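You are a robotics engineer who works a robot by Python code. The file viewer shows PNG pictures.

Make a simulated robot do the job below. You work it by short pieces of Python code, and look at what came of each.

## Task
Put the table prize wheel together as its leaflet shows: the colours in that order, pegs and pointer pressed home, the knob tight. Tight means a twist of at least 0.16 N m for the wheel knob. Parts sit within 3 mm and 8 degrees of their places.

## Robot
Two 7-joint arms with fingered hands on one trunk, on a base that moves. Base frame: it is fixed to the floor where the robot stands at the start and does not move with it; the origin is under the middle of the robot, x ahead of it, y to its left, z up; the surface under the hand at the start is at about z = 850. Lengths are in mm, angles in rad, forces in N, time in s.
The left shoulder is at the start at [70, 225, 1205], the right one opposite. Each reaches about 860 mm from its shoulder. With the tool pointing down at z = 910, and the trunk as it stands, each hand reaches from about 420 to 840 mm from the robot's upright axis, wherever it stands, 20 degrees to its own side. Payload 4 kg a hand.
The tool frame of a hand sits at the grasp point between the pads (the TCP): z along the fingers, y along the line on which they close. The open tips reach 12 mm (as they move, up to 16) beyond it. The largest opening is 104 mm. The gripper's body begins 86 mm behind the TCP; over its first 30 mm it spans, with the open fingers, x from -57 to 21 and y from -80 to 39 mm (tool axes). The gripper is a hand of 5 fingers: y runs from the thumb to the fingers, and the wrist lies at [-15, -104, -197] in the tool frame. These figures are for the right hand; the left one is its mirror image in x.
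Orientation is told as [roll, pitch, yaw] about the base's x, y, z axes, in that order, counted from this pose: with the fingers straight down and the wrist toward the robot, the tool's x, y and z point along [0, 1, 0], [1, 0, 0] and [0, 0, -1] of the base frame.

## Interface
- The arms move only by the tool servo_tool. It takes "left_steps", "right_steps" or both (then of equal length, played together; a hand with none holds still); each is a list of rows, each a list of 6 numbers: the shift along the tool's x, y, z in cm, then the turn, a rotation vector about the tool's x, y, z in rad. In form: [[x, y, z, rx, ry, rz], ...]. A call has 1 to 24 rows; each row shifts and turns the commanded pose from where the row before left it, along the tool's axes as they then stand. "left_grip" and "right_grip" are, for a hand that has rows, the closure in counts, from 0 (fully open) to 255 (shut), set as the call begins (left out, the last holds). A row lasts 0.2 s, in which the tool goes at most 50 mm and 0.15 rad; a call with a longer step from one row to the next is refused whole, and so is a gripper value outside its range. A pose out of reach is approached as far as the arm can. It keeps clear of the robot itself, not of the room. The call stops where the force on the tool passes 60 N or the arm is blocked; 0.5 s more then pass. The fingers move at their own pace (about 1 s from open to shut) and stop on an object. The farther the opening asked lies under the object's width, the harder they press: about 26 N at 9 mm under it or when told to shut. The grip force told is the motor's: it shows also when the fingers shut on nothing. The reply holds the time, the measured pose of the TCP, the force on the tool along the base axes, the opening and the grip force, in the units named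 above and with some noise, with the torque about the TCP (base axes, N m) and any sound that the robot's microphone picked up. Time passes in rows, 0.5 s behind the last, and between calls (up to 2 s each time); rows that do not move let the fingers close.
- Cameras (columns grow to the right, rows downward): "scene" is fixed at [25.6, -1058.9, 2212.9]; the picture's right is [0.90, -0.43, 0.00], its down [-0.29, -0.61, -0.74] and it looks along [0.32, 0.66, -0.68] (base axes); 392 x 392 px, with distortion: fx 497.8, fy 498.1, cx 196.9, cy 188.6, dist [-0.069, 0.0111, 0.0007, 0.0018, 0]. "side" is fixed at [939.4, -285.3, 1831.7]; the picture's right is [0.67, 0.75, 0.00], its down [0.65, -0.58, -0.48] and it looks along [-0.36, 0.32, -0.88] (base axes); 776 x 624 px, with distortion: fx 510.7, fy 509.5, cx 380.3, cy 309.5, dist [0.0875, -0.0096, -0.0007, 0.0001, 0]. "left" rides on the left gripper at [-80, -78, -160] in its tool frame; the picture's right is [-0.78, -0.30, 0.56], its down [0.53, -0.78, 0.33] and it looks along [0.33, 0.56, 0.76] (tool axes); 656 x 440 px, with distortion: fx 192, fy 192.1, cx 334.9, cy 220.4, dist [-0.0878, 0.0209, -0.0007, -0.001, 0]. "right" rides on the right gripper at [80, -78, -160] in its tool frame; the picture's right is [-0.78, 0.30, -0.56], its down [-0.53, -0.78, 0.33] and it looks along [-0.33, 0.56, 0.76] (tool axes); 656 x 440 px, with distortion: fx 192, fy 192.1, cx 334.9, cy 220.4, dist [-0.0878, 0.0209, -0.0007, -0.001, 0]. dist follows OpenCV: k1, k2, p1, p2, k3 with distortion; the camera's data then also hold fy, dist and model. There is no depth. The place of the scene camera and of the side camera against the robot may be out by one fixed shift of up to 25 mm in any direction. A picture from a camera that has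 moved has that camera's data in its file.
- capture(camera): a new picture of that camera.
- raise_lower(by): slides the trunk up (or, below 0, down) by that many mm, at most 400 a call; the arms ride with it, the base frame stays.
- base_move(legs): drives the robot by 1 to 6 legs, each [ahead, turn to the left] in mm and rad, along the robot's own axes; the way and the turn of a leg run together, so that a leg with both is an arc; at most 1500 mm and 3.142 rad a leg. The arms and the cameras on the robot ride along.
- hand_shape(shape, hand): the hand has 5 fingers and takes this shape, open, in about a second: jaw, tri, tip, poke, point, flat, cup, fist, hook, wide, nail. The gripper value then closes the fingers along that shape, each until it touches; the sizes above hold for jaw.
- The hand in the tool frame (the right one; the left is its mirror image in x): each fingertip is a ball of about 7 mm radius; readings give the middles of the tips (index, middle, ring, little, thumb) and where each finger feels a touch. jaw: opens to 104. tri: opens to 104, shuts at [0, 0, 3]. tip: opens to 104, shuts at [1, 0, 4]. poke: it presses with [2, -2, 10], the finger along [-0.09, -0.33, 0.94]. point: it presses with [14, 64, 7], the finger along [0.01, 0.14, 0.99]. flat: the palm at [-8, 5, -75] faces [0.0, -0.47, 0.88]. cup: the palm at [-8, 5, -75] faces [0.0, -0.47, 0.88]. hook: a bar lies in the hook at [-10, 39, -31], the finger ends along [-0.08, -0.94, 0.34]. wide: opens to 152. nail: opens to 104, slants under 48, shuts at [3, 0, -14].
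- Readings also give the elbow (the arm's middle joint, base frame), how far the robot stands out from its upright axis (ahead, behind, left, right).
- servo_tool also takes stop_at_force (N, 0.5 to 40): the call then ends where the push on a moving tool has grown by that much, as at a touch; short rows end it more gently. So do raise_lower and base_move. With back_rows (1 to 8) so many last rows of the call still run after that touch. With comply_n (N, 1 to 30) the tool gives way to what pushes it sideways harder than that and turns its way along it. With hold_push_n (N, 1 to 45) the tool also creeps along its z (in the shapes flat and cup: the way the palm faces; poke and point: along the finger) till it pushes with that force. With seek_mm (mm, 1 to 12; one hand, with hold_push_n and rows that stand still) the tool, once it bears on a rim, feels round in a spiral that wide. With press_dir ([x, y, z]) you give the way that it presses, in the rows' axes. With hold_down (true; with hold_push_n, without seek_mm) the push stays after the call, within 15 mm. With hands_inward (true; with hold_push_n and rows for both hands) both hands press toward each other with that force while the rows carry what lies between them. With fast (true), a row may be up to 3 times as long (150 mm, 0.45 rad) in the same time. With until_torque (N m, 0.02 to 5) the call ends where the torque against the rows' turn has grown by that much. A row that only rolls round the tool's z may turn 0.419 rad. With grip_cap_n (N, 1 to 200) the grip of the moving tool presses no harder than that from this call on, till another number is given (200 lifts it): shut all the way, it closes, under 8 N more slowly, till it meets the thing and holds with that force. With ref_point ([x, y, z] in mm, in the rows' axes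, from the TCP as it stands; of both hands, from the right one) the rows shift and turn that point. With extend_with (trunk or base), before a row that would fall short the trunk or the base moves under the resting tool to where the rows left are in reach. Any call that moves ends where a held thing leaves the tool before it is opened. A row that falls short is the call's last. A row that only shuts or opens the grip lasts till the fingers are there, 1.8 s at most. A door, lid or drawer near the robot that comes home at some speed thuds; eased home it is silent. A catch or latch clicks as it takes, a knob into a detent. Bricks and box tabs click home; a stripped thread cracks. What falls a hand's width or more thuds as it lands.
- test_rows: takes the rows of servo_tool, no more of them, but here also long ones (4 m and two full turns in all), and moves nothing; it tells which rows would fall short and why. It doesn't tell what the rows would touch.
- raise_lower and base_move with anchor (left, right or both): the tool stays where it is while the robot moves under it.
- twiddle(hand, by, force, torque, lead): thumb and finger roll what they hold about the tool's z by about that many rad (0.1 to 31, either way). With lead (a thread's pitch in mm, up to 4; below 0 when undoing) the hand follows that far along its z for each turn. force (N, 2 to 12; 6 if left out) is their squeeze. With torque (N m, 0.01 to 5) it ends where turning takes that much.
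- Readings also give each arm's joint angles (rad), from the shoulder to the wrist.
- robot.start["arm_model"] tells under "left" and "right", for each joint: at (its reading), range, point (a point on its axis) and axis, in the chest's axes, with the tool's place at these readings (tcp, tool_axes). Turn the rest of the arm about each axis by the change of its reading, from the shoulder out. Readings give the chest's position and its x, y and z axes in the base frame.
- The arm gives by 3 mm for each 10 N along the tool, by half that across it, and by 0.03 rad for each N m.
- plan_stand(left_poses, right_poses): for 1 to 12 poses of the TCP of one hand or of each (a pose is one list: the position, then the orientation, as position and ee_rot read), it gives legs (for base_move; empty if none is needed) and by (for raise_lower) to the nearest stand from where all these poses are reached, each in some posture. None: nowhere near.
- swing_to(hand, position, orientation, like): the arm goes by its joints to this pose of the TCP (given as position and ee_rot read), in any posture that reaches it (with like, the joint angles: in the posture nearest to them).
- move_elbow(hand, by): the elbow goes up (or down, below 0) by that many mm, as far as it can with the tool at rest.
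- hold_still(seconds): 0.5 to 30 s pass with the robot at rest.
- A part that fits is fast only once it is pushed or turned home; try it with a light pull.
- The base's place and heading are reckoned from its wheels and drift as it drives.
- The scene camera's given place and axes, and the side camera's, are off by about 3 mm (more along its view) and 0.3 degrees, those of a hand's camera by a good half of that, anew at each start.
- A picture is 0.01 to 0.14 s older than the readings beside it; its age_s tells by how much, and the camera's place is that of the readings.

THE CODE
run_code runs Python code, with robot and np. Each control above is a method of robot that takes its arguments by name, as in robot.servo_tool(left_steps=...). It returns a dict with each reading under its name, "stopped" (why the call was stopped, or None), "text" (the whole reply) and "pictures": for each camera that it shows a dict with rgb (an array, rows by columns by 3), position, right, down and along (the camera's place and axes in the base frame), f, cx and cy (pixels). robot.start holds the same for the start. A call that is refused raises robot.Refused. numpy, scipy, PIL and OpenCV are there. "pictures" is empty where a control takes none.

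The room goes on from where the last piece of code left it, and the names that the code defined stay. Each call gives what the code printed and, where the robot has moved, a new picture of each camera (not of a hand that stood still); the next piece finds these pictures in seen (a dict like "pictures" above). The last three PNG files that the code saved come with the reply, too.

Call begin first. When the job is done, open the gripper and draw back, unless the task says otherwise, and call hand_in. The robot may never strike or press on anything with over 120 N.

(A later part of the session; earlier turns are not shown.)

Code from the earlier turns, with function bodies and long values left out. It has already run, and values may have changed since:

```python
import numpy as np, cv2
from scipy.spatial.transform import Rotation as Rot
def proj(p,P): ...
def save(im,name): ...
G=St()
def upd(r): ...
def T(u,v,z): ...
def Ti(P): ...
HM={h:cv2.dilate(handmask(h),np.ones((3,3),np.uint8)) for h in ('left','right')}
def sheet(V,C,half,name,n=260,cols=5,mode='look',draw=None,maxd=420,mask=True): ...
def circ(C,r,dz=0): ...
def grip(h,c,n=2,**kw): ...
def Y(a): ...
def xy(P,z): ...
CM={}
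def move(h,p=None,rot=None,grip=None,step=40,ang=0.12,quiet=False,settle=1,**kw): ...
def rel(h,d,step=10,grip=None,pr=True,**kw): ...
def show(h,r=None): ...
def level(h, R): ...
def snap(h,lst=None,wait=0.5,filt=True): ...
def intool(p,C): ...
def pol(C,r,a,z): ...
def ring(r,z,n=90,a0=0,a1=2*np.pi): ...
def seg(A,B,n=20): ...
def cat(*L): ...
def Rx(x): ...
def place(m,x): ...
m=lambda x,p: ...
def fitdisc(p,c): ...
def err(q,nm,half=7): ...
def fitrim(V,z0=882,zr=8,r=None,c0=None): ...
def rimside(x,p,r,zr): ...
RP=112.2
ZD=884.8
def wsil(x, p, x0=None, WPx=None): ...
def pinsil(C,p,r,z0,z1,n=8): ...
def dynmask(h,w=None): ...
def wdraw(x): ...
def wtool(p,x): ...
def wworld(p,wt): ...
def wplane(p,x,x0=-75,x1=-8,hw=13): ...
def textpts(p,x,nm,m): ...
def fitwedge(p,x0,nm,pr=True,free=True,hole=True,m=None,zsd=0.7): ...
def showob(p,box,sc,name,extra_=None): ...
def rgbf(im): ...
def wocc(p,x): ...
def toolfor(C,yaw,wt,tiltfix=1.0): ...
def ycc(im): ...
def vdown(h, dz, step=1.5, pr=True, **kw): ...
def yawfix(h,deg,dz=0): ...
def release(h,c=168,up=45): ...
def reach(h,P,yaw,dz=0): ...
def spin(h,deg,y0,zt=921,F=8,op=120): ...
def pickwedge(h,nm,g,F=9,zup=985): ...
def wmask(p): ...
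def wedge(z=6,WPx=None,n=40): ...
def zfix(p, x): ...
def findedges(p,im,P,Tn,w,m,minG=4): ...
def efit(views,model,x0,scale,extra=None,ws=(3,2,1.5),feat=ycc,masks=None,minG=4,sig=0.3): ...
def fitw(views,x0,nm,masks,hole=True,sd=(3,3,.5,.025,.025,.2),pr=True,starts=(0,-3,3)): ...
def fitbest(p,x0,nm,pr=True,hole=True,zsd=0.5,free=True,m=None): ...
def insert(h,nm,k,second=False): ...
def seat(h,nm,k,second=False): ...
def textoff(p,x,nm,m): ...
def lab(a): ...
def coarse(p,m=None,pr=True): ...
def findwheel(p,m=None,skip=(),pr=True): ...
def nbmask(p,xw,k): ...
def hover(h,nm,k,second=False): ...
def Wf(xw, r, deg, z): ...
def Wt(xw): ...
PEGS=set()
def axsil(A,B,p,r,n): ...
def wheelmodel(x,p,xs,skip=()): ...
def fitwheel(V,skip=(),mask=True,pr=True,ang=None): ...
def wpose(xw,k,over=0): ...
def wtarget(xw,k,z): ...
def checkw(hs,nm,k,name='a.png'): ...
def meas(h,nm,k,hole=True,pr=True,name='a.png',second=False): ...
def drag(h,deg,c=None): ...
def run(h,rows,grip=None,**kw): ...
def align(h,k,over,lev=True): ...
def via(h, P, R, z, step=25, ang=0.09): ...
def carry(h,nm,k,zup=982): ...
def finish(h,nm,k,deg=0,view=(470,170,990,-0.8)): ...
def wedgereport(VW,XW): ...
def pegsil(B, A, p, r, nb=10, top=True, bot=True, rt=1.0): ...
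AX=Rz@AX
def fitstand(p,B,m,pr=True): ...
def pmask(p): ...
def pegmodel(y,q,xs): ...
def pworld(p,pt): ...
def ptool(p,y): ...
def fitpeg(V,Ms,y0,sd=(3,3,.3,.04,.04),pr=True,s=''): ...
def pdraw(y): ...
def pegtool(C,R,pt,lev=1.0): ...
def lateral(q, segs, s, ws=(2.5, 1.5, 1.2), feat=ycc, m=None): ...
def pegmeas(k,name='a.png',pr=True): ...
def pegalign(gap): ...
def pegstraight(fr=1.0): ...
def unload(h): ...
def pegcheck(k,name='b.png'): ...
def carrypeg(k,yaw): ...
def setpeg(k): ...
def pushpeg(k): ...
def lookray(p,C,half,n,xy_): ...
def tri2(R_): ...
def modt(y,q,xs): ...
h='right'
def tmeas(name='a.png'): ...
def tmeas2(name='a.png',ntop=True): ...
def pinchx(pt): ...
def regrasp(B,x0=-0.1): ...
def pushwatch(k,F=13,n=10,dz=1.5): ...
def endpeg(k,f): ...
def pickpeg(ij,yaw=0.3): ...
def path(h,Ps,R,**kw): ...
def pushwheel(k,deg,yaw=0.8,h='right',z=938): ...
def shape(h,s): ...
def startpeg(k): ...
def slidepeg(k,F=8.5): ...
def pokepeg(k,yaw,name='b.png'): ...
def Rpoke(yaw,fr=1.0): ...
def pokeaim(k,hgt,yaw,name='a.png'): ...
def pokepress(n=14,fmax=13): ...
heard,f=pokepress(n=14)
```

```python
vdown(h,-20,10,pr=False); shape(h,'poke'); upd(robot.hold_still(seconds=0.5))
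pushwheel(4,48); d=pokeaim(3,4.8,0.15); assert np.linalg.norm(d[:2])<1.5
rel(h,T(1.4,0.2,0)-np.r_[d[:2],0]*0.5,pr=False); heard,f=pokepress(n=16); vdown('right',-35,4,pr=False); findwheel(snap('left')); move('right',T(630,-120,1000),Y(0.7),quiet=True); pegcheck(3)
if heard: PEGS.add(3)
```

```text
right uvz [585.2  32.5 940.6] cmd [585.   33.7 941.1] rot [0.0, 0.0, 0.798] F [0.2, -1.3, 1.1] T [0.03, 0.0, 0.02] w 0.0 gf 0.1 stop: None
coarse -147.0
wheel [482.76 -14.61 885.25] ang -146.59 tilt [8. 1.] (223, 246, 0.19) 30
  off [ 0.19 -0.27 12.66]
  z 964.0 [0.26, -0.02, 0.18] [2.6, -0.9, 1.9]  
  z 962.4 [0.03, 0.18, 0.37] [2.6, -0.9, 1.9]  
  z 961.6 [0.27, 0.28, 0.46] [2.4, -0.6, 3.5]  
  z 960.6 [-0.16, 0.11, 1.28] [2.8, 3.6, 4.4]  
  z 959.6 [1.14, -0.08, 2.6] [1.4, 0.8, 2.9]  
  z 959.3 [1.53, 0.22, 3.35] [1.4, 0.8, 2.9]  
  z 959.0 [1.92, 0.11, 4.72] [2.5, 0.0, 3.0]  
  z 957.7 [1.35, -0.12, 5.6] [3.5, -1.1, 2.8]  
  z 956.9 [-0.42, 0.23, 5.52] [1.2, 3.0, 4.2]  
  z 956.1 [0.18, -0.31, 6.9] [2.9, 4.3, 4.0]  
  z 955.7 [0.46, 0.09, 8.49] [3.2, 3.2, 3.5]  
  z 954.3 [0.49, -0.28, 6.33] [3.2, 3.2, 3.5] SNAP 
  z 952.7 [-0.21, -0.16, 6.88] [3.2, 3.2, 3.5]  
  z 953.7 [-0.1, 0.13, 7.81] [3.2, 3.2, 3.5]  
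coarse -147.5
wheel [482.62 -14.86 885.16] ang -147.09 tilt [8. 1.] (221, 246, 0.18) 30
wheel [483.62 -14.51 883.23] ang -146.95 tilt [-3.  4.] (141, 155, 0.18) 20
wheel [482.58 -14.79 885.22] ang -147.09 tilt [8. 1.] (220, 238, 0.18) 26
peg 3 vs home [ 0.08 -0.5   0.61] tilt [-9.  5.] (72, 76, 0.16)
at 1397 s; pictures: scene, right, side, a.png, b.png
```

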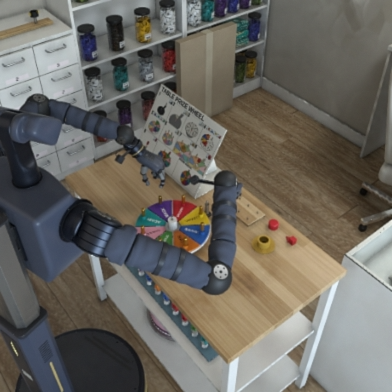

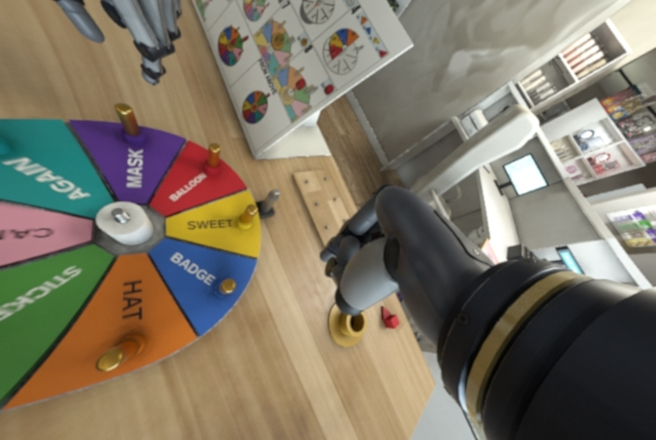

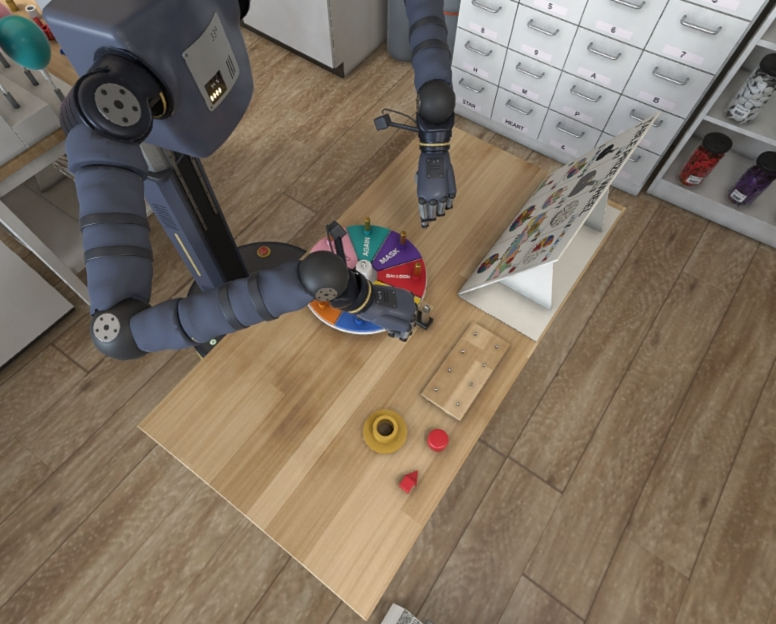

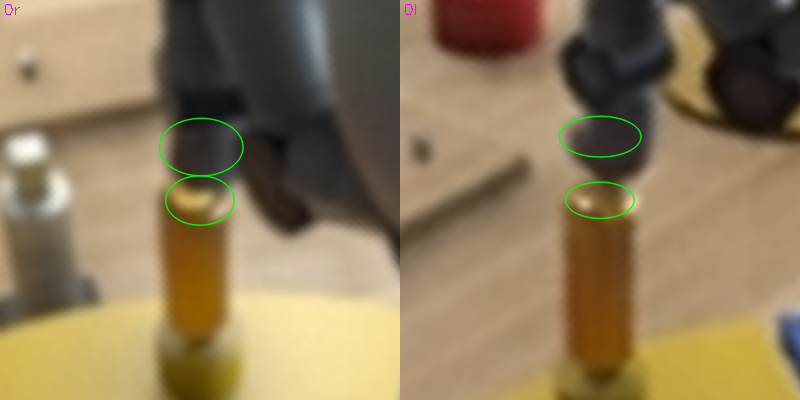

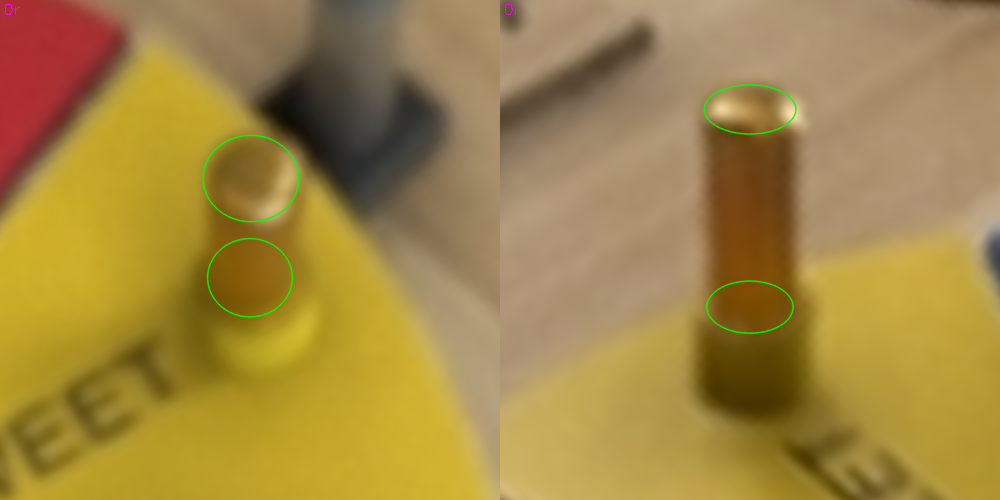

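```python
pushwheel(3,45); d=pokeaim(2,4.8,0.15); assert np.linalg.norm(d[:2])<1.5
rel(h,T(1.4,0.2,0)-np.r_[d[:2],0]*0.5,pr=False); heard,f=pokepress(n=16); vdown('right',-35,4,pr=False); findwheel(snap('left')); move('right',T(630,-120,1000),Y(0.7),quiet=True); pegcheck(2)
if heard: PEGS.add(2)
print(PEGS)
```

```text
right uvz [586.5  31.2 941.4] cmd [586.1  31.8 941.2] rot [-0.002, -0.002, 0.803] F [0.4, 1.0, 0.3] T [-0.02, 0.0, -0.01] w 0.0 gf 0.1 stop: None
coarse -102.5
wheel [482.78 -14.61 885.25] ang -102.31 tilt [7. 5.] (234, 254, 0.19) 29
  off [ 0.08 -0.22 14.25]
  off [-0.96 -0.57 11.  ]
  off [ 0.25  0.52 10.76]
  z 962.0 [-0.15, -0.06, -0.16] [2.0, 0.1, 3.5]  
  z 961.9 [-0.19, 0.3, 0.26] [2.9, 1.3, 3.5]  
  z 959.8 [0.66, 0.11, 1.65] [1.7, 0.6, 3.5]  
  z 958.9 [0.24, 0.06, 2.66] [2.4, 0.1, 3.1]  
  z 958.5 [0.9, -0.18, 3.8] [2.2, -1.0, 3.4]  
  z 957.7 [0.29, 0.0, 4.97] [2.0, -0.2, 3.1]  
  z 957.5 [0.31, 0.26, 5.64] [1.7, -0.5, 2.6]  
  z 955.8 [0.16, -0.03, 5.86] [1.9, 2.1, 2.3]  
  z 955.9 [0.49, 0.45, 7.68] [2.2, 0.5, 2.7]  
  z 955.5 [1.08, 0.38, 8.12] [2.1, -0.3, 3.2]  
  z 952.4 [0.13, -0.01, 6.72] [1.7, 1.6, 3.4] SNAP 
  z 953.2 [0.26, -0.25, 6.55] [2.1, 0.7, 2.8]  
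  z 950.7 [0.09, 0.36, 8.72] [1.7, 0.2, 3.4]  
coarse -103.0
wheel [482.57 -14.84 885.19] ang -102.84 tilt [7. 3.] (235, 254, 0.18) 30
wheel [483.06 -14.04 884.38] ang -102.84 tilt [-6. -1.] (154, 163, 0.31) 22
wheel [482.56 -14.78 885.21] ang -102.84 tilt [7. 4.] (234, 246, 0.18) 27
peg 2 vs home [-0.07 -0.16 -0.25] tilt [1. 3.] (76, 76, 0.12)
{0, 1, 2, 3, 4, 5, 6, 7}
at 1438 s; pictures: scene, side, a.png, b.png
```

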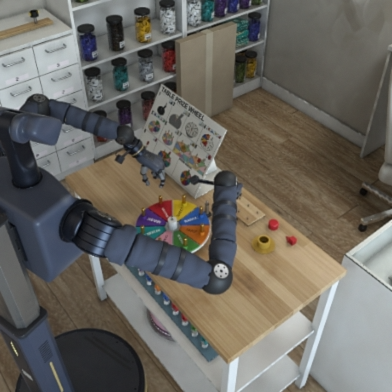

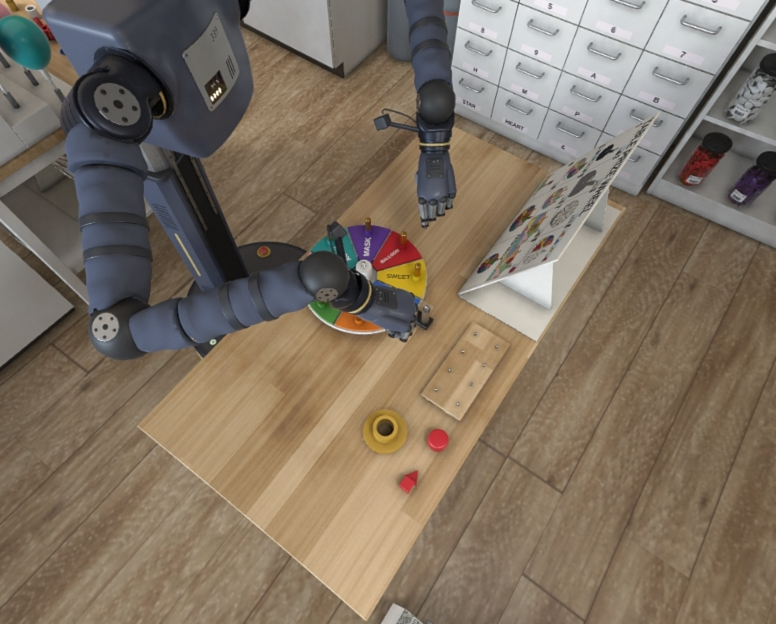

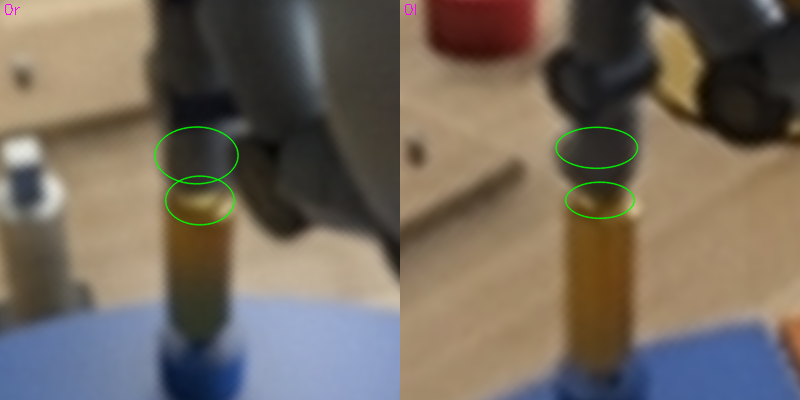

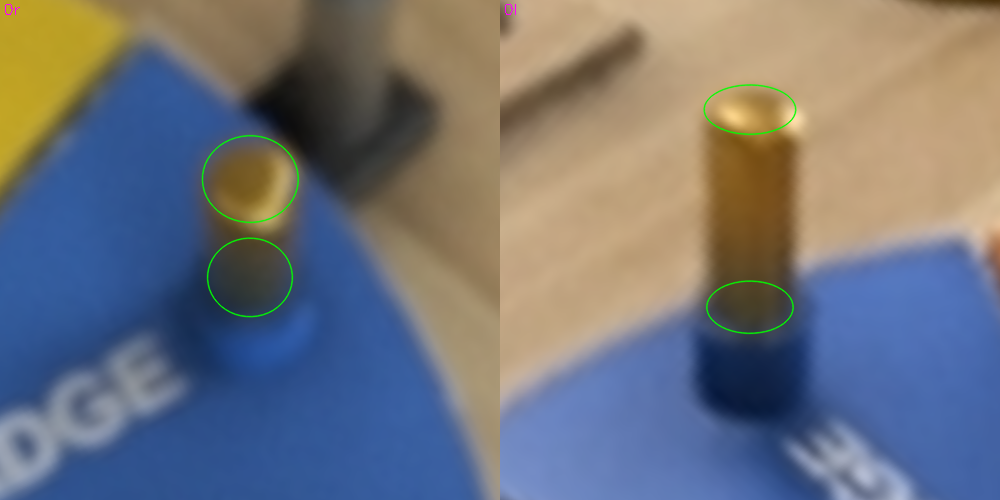

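```python
pushwheel(0,103.3); move('right',T(600,-170,1000),Y(0.7),quiet=True)
pl=snap('left'); xl=fitwheel([pl])
save(np.vstack([np.hstack([sheet([pl],Wf(xl,RP,45*k,38),35,None,n=350,mask=False,maxd=700,draw=pdraw(np.r_[Wf(xl,RP,45*k,28),xl[4:]])) for k in ks]) for ks in (range(4),range(4,8))]),'a.png')
shape(h,'tip')
SV=[]
for P,yw in [((720,-260,985),0.3),((790,-250,960),0.3),((790,-300,950),0.9),((770,-260,950),-0.3),((800,-290,945),0.0),((720,-300,960),0.9)]:
    try:
        move(h,T(*P),Y(yw),grip=100,quiet=True); SV.append(snap(h))
    except RuntimeError as e: print(P,yw,e)
sheet(SV,T(713,-251,865),60,'b.png',n=400,cols=3,mask=False)
save(np.vstack([sheet(SV,T(799,-208,860),35,None,n=260,cols=6,mask=False),sheet(SV,T(799,-302,860),35,None,n=260,cols=6,mask=False)]),'c.png')
```

```text
right uvz [595.1 -30.3 942.7] cmd [596.2 -30.1 941.6] rot [-0.002, -0.004, 0.797] F [0.1, -0.4, -0.7] T [-0.01, 0.0, 0.0] w 0.0 gf 0.1 stop: None
   >> right_touch: [[6.9, 6.9, -3.2], -, -, -, -]
coarse 0.5
wheel [483.42 -14.85 884.74] ang 0.77 tilt [ 3. -2.] (249, 257, 0.17) 30
wheel [483.42 -14.74 884.72] ang 0.77 tilt [ 3. -2.] (249, 257, 0.17) 30
at 1473 s; pictures: scene, right, side, a.png, b.png, c.png
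```

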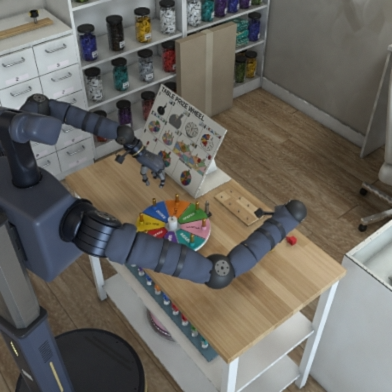

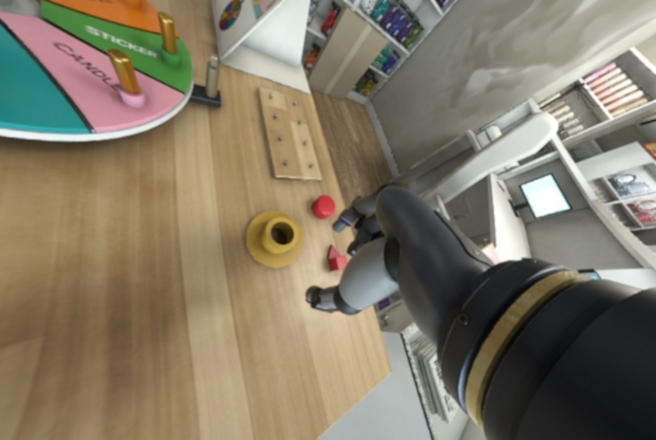

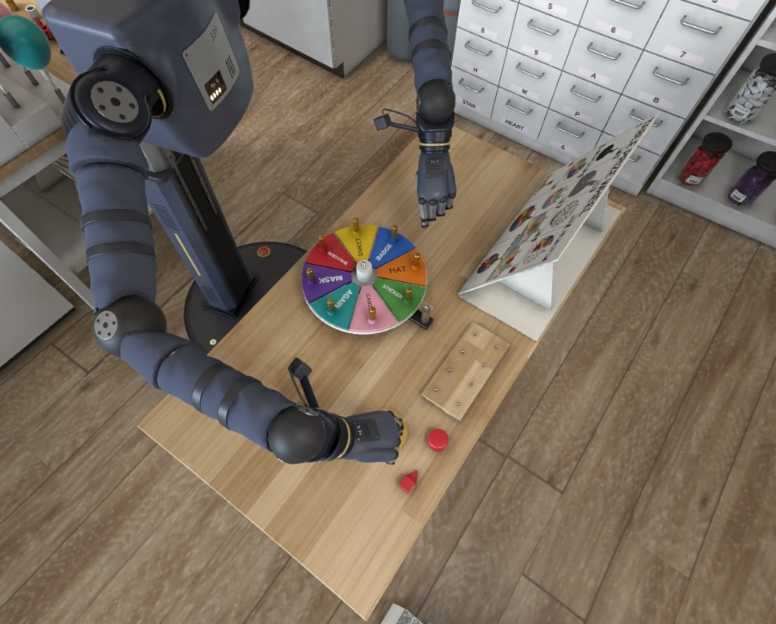

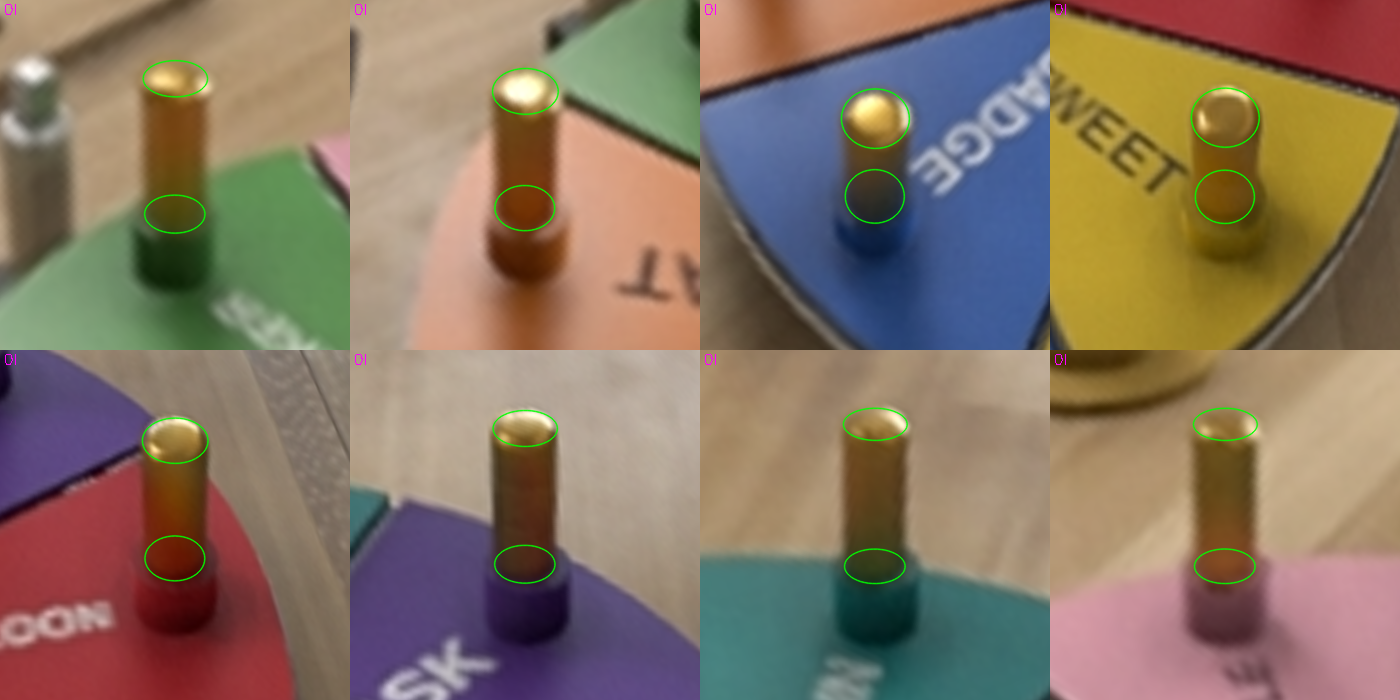

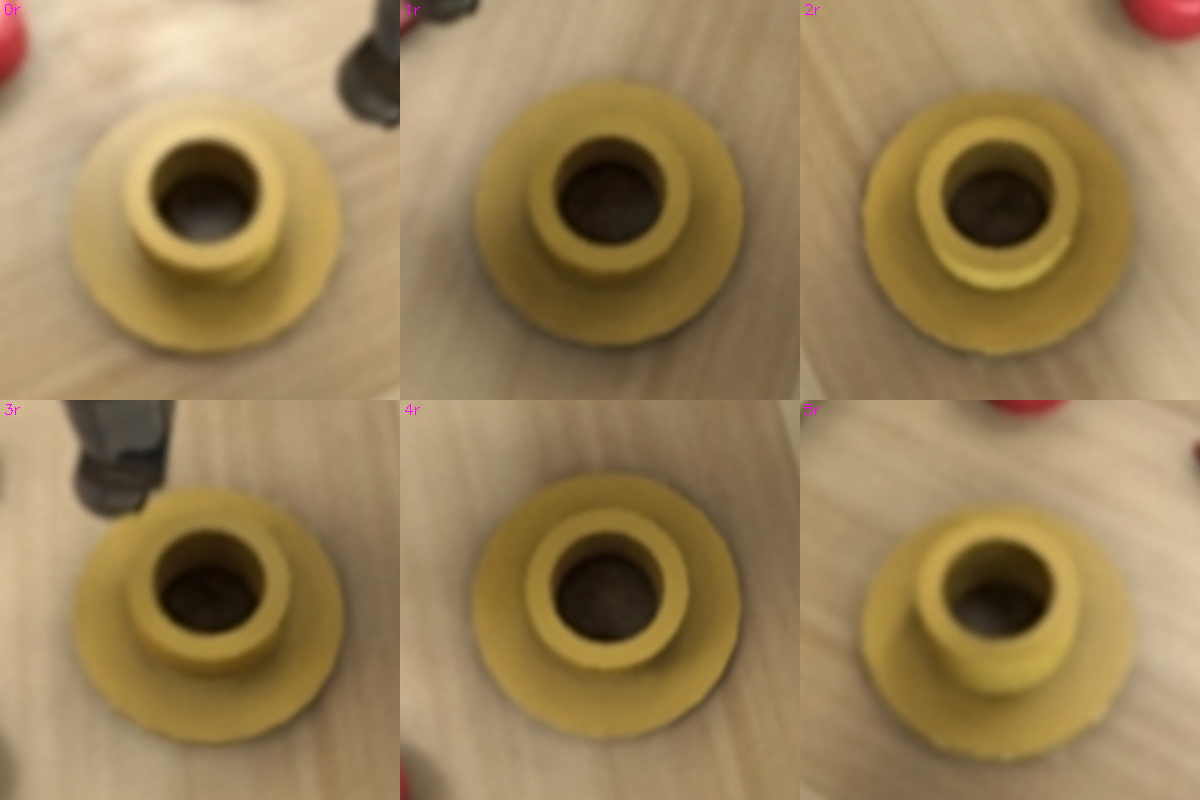

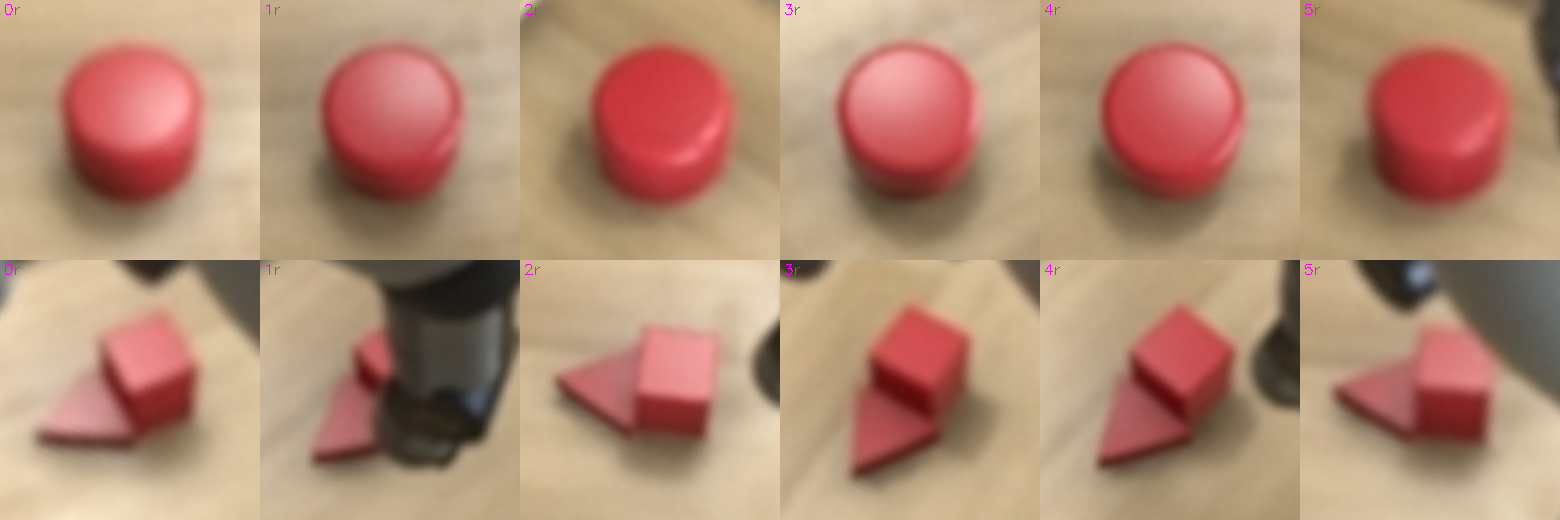

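```python
def ring2(C,r,n=36,a=None,R=None):
    a=np.linspace(0,2*np.pi,n,endpoint=False) if a is None else a
    P=np.c_[np.cos(a),np.sin(a),0*a]*r; Tn=np.c_[-np.sin(a),np.cos(a),0*a]
    if R is not None: P=P@R.T; Tn=Tn@R.T
    return P+C,Tn
def capmod(y,q,xs):
    cx,cy,zt,ri,ro,rf,zf=y
    return cat(ring2([cx,cy,zt],ri),ring2([cx,cy,zt],ro),ring2([cx,cy,zf],rf,48))
c0=T(713,-251,0); y0=np.array([c0[0],c0[1],876,16.5,23.5,41,853])
ycap=efit(SV,capmod,y0,[1]*7,None,(4,3,2,1.5),rgbf,[HM['right']]*len(SV)); print(Ti(np.r_[ycap[:2],0]),ycap[2:],G.fit)
sheet(SV,T(713,-251,865),60,'b.png',n=400,cols=3,mask=False,draw=[circ(np.r_[ycap[:3]],ycap[3]),circ(ycap[:3],ycap[4]),circ(np.r_[ycap[:2],ycap[6]],ycap[5]),circ(np.r_[ycap[:2],849.7],ycap[3])])
```

```text
[ 710.6  -251.87    0.  ] [877.96  16.06  23.07  41.9  853.76] (674, 686, 0.24)
at 1473 s; pictures: b.png
```

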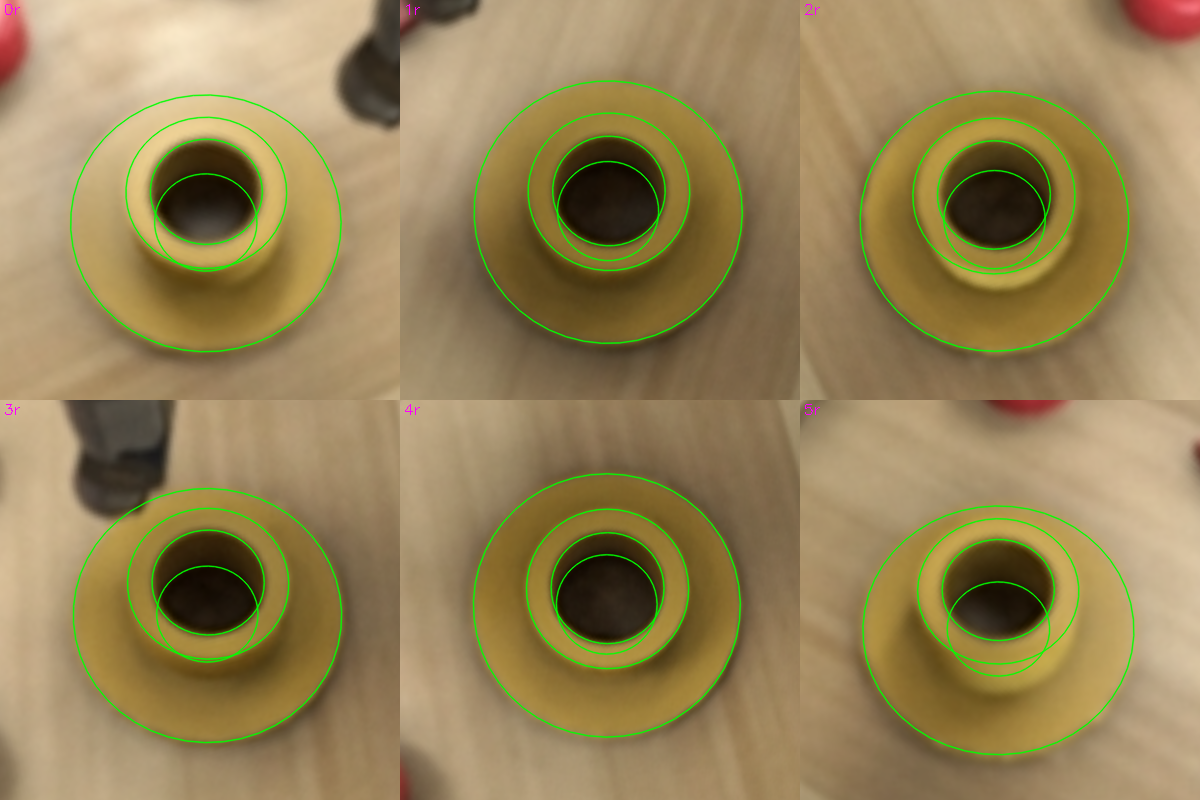

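```python
CH=ycap[2]-849.7; CRI,CRO,CRF,CZF=ycap[3],ycap[4],ycap[5],ycap[6]-849.7
def capmodel(y,q,xs):
    R=Rot.from_rotvec([y[3],y[4],0]).as_matrix(); B=y[:3]; n=R[:,2]
    f=(B-q['position'])*[1,1,0]; a0=np.arctan2(f[1],f[0])
    return cat(ring2(B+n*CH,CRI,40,R=R),ring2(B+n*CH,CRO,40,R=R),ring2(B+n*CZF,CRF,64,R=R))
def cdraw(y):
    R=Rot.from_rotvec([y[3],y[4],0]).as_matrix(); B=y[:3]; n=R[:,2]; a=np.linspace(0,2*np.pi,49)
    return [ring2(B+n*CH,CRI,a=a,R=R)[0],ring2(B+n*CH,CRO,a=a,R=R)[0],ring2(B+n*CZF,CRF,a=a,R=R)[0]]
def fitcap(V,Ms,y0,sd=(3,3,.5,.01,.01),pr=True):
    y0=np.array(y0,float); y=efit(V,capmodel,y0,[1,1,1,.01,.01],lambda y:(y-y0)/np.array(sd),(3,2,1.5),rgbf,Ms); pt=ptool(V[0],y)
    if pr: print('cap',Ti(y[:3]),'tilt',(y[3:]*1000).round(0),G.fit,'tool',pt[0],'axis',(pt[1][:2]*1000).round(0))
    return y
CAP=np.r_[ycap[:2],849.7]; R=Y(0.4)
move(h,xy(CAP,940),R,grip=92,quiet=True); level(h,R); move(h,xy(CAP,900),R,step=10,quiet=True)
p=snap(h); y=fitcap([p],[HM[h]],np.r_[CAP,0,0])
move(h,xy(CM[h][0]+(y[:3]-p['tp'])*0.8,872.5),None,step=5,quiet=True,stop_at_force=4); show(h)
p=snap(h); y=fitcap([p],[HM[h]],np.r_[CAP,0,0]); print(G.r['right_fingertips'])
sheet([p],CAP+[0,0,15],65,'a.png',n=700,mask=False,draw=cdraw(y))
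im=p['rgb'].copy(); im[HM[h]>0]=im[HM[h]>0]//2+np.array([60,0,60],np.uint8); save(cv2.resize(im[150:350,240:440],(800,800)),'b.png')
```

```text
cap [ 711.88 -252.43  849.71] tilt [-2.  0.] (111, 113, 0.12) tool [-1.04  0.98 50.07] axis [3. 0.]
right uvz [ 710.9 -252.1  871.4] cmd [ 711.5 -252.3  872.3] rot [0.001, 0.001, 0.4] F [-1.7, -0.6, 0.1] T [0.01, -0.01, -0.03] w 67.4 gf 0.1 stop: None
cap [ 712.02 -252.7   849.64] tilt [-2.  1.] (85, 86, 0.14) tool [-0.57  0.45 22.99] axis [2. 1.]
[[0.5, 40.5, 3.9], [-8.0, -3.9, -47.0], [-25.4, -6.7, -54.5], [-36.1, -8.1, -62.1], [0.7, -40.5, 3.5]]
at 1479 s; pictures: scene, right, side, a.png, b.png
```

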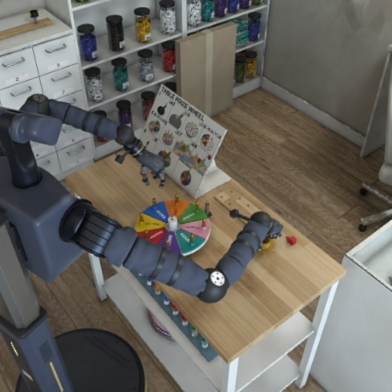

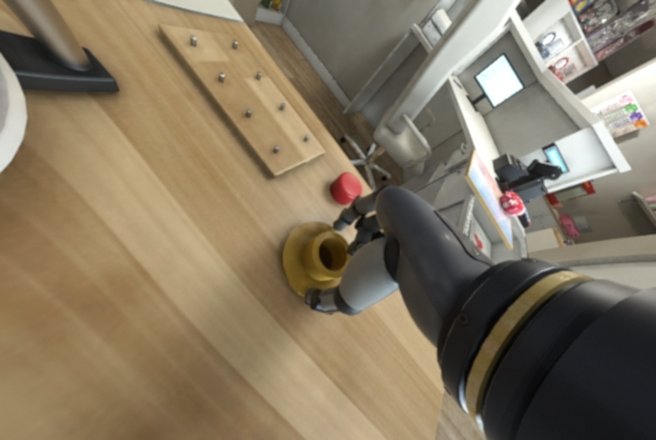

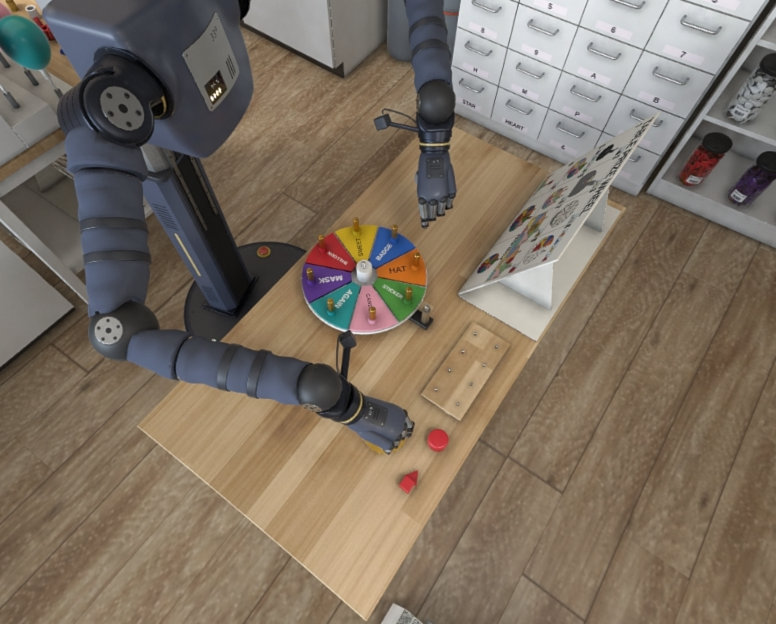

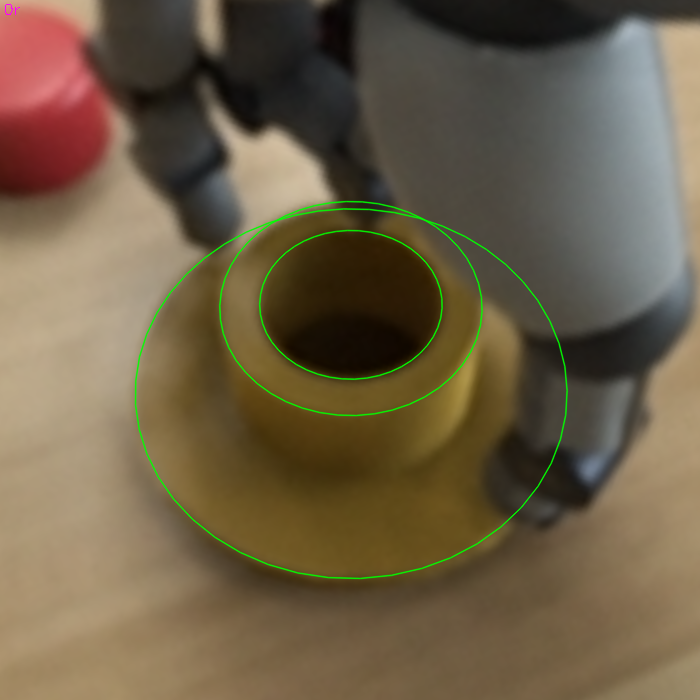

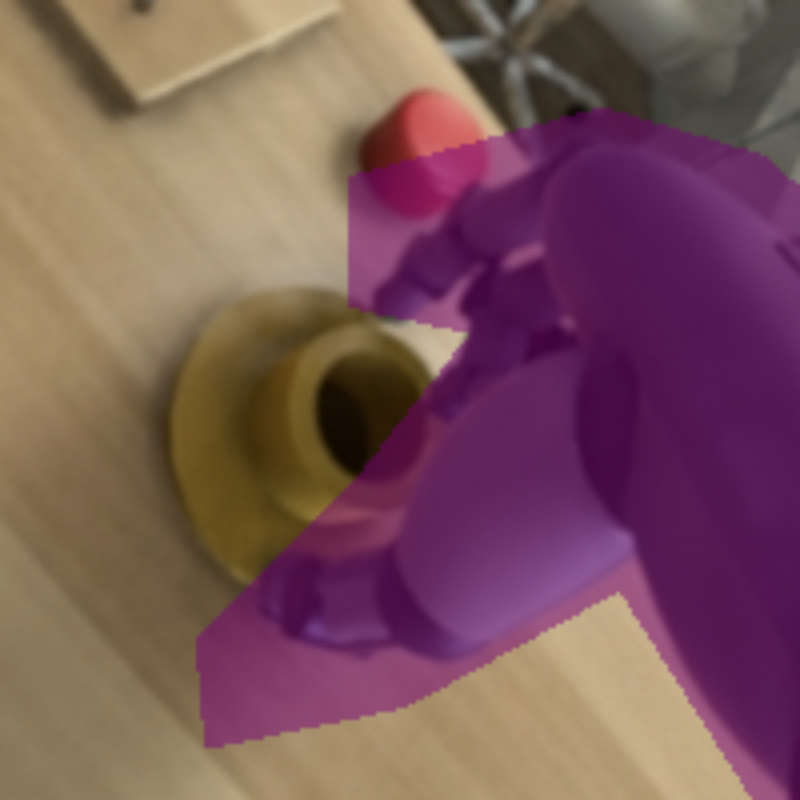

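```python
def cmask():
    m=np.zeros((440,656),np.uint8)
    P1_=np.array([[330,229],[333,220],[346,204],[356,195],[380,181],[410,180],[440,200],[500,250],[600,265],[669,280],[669,440],[470,440],[440,400],[425,345],[398,292],[355,318],[330,314],[308,308],[303,292],[310,280],[325,282],[336,284],[339,270],[347,256],[345,250],[354,236],[349,228],[340,240],[330,240]])
    cv2.fillPoly(m,[P1_.astype(np.int32)],255); return m
CMK=cmask()
t=intool(p,y[:3]); rel(h,p['tR']@[t[0]-0.4,t[1],0],pr=False); p=snap(h); y=fitcap([p],[CMK],y); G.pt=ptool(p,y)
grip(h,255,6,grip_cap_n=5.5); show(h); grip(h,255,1,grip_cap_n=8); show(h)
vdown(h,-25,4); p=snap(h); y=fitcap([p],[CMK],pworld(p,G.pt),sd=(3,3,1,.04,.04)); G.pt=ptool(p,y)
sheet([p],y[:3]+[0,0,15],65,'a.png',n=700,mask=False,draw=cdraw(y))
im=p['rgb'].copy(); im[CMK>0]=im[CMK>0]//2+np.array([60,0,60],np.uint8); save(cv2.resize(im[150:350,240:440],(800,800)),'b.png')
```

```text
cap [ 711.94 -252.75  849.73] tilt [-3. -3.] (89, 91, 0.14) tool [ 0.42 -0.27 22.67] axis [ 5. -1.]
right uvz [ 712.7 -252.9  871.6] cmd [ 712.4 -253.   872.4] rot [0.001, 0.001, 0.4] F [-0.21, -0.05, 0.03] T [0.04, 0.0, -0.01] w 38.0 gf 5.5 stop: None
   >> right_touch: [[0.3, 21.3, 3.7], -, -, -, [1.2, -24.6, 3.2]]
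right uvz [ 712.8 -252.9  871.4] cmd [ 712.4 -253.   872.4] rot [0.001, 0.001, 0.4] F [-0.22, 0.03, -0.3] T [-0.03, 0.02, -0.02] w 39.1 gf 7.7 stop: None
   >> right_touch: [[-1.1, 20.6, 3.3], -, -, -, [1.3, -24.0, 2.9]]
right uvz [ 711.8 -253.   896.6] cmd [ 712.3 -253.   897.3] rot [0.001, 0.001, 0.4] F [-0.5, 1.0, -0.9] T [0.02, -0.02, 0.0] w 39.2 gf 8.2 stop: None
   >> right_touch: [[-0.7, 20.6, 4.0], -, -, -, [0.5, -23.4, 3.1]]
cap [ 711.23 -252.93  874.69] tilt [  6. -26.] (86, 92, 0.26) tool [ 0.31 -0.94 22.67] axis [ 11. -25.]
at 1485 s; pictures: scene, right, side, a.png, b.png
```

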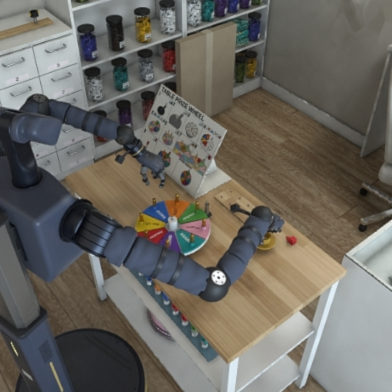

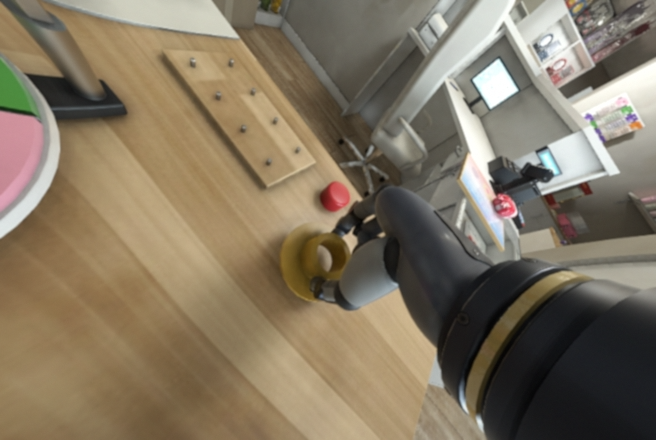

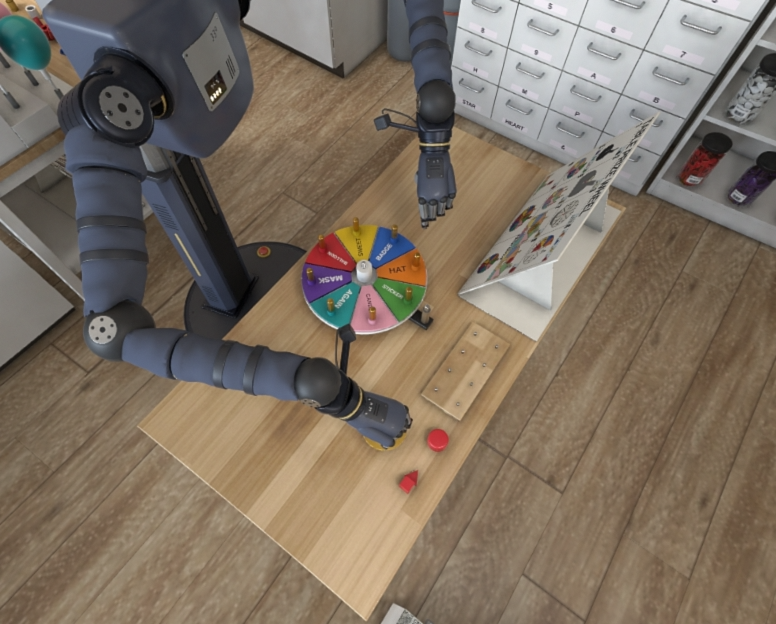

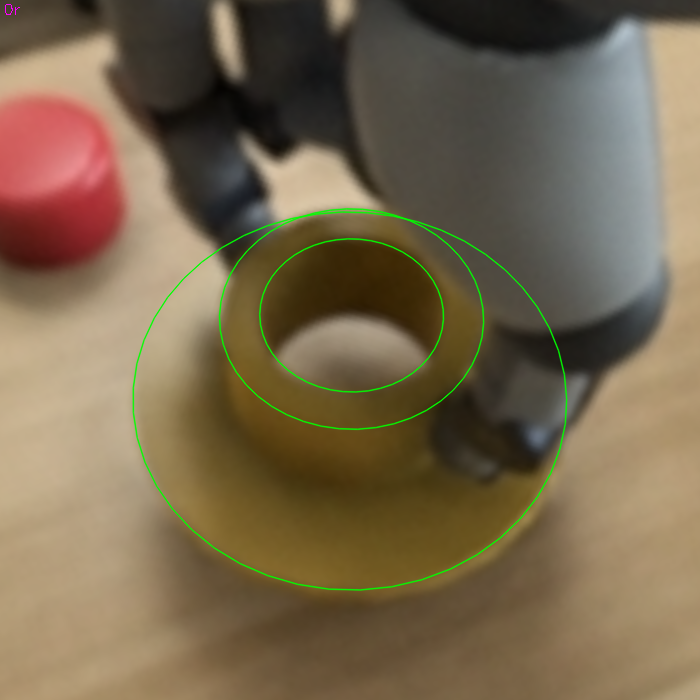

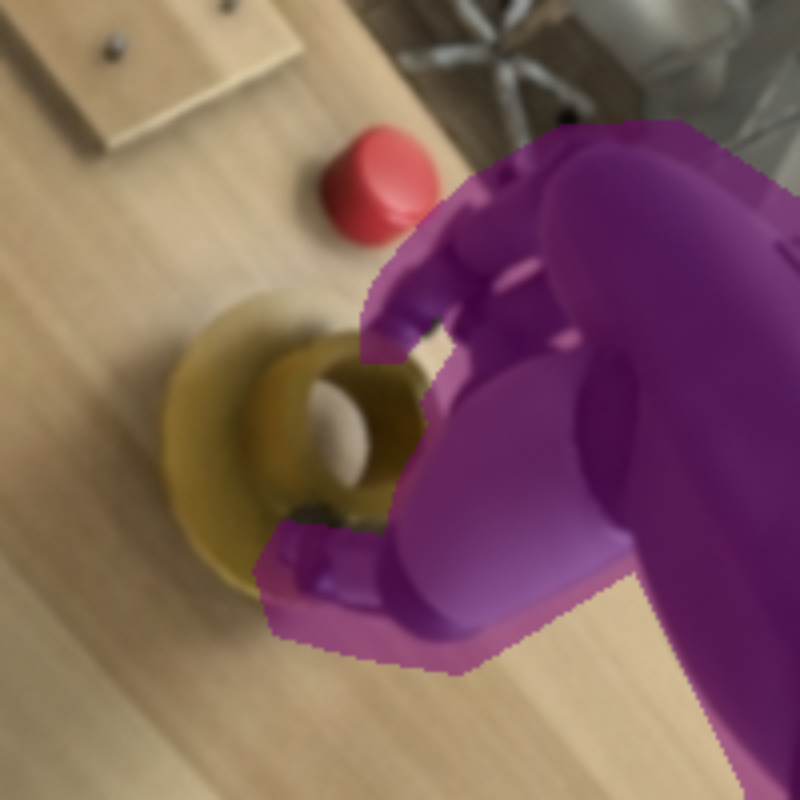

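```python
P,R=pegtool(xy(AX,952),Y(0.8),G.pt,0)
move(h,xy(CM[h][0],995),None,step=20,quiet=True,settle=0); move(h,xy(P,995),R,step=25,ang=0.1,quiet=True); move(h,P,R,step=8,quiet=True)
HZ=930.3-ZD
def capmeas(name='a.png'):
    p=snap('right'); pl=snap('left',wait=0); y0=pworld(p,G.pt)
    def hull(q,base):
        m=base.copy(); uv=proj(q,np.vstack(cdraw(y0)+[circ(y0[:3],CRF+2)])); cv2.fillConvexPoly(m,cv2.convexHull(uv.astype(np.int32)),255); return cv2.dilate(m,np.ones((5,5),np.uint8))
    xw=fitwheel([p],mask=hull(p,CMK)); xl=fitwheel([pl],mask=hull(pl,HM['left'])); pl['position']=pl['position']+xw[:3]-xl[:3]; G.ang=xl[3]
    y1=fitcap([p],[CMK],y0,sd=(3,3,1,.04,.04))
    y=fitcap([p,pl],[CMK,None],y1,sd=(3,3,1,.04,.04)); G.pt=ptool(p,y)
    H=Wf(xw,0,0,HZ); d=y[:3]-H; print('off',Ti(d))
    save(np.hstack([sheet([q],H+[0,0,10],65,None,n=700,mask=False,maxd=600,draw=cdraw(y)+[circ(H,16),circ(Wf(xw,0,0,8),16)]) for q in (p,pl)]),name)
    G.pm=(p,y,xw,d); G.pl=pl; return d
d=capmeas()
```

```text
wheel [484.22 -14.79 884.46] ang 0.92 tilt [1. 4.] (198, 212, 0.26) 19
wheel [483.29 -14.9  884.82] ang 0.78 tilt [ 3. -3.] (221, 241, 0.19) 22
cap [483.58 -16.22 951.89] tilt [ -7. -12.] (84, 91, 0.2) tool [-0.38 -0.79 22.39] axis [13. -4.]
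cap [482.57 -16.36 952.86] tilt [-7. -4.] (212, 235, 0.24) tool [ 0.26 -1.6  21.42] axis [ 7. -0.]
off [-1.83 -1.46 22.9 ]
at 1492 s; pictures: scene, right, side, a.png
```

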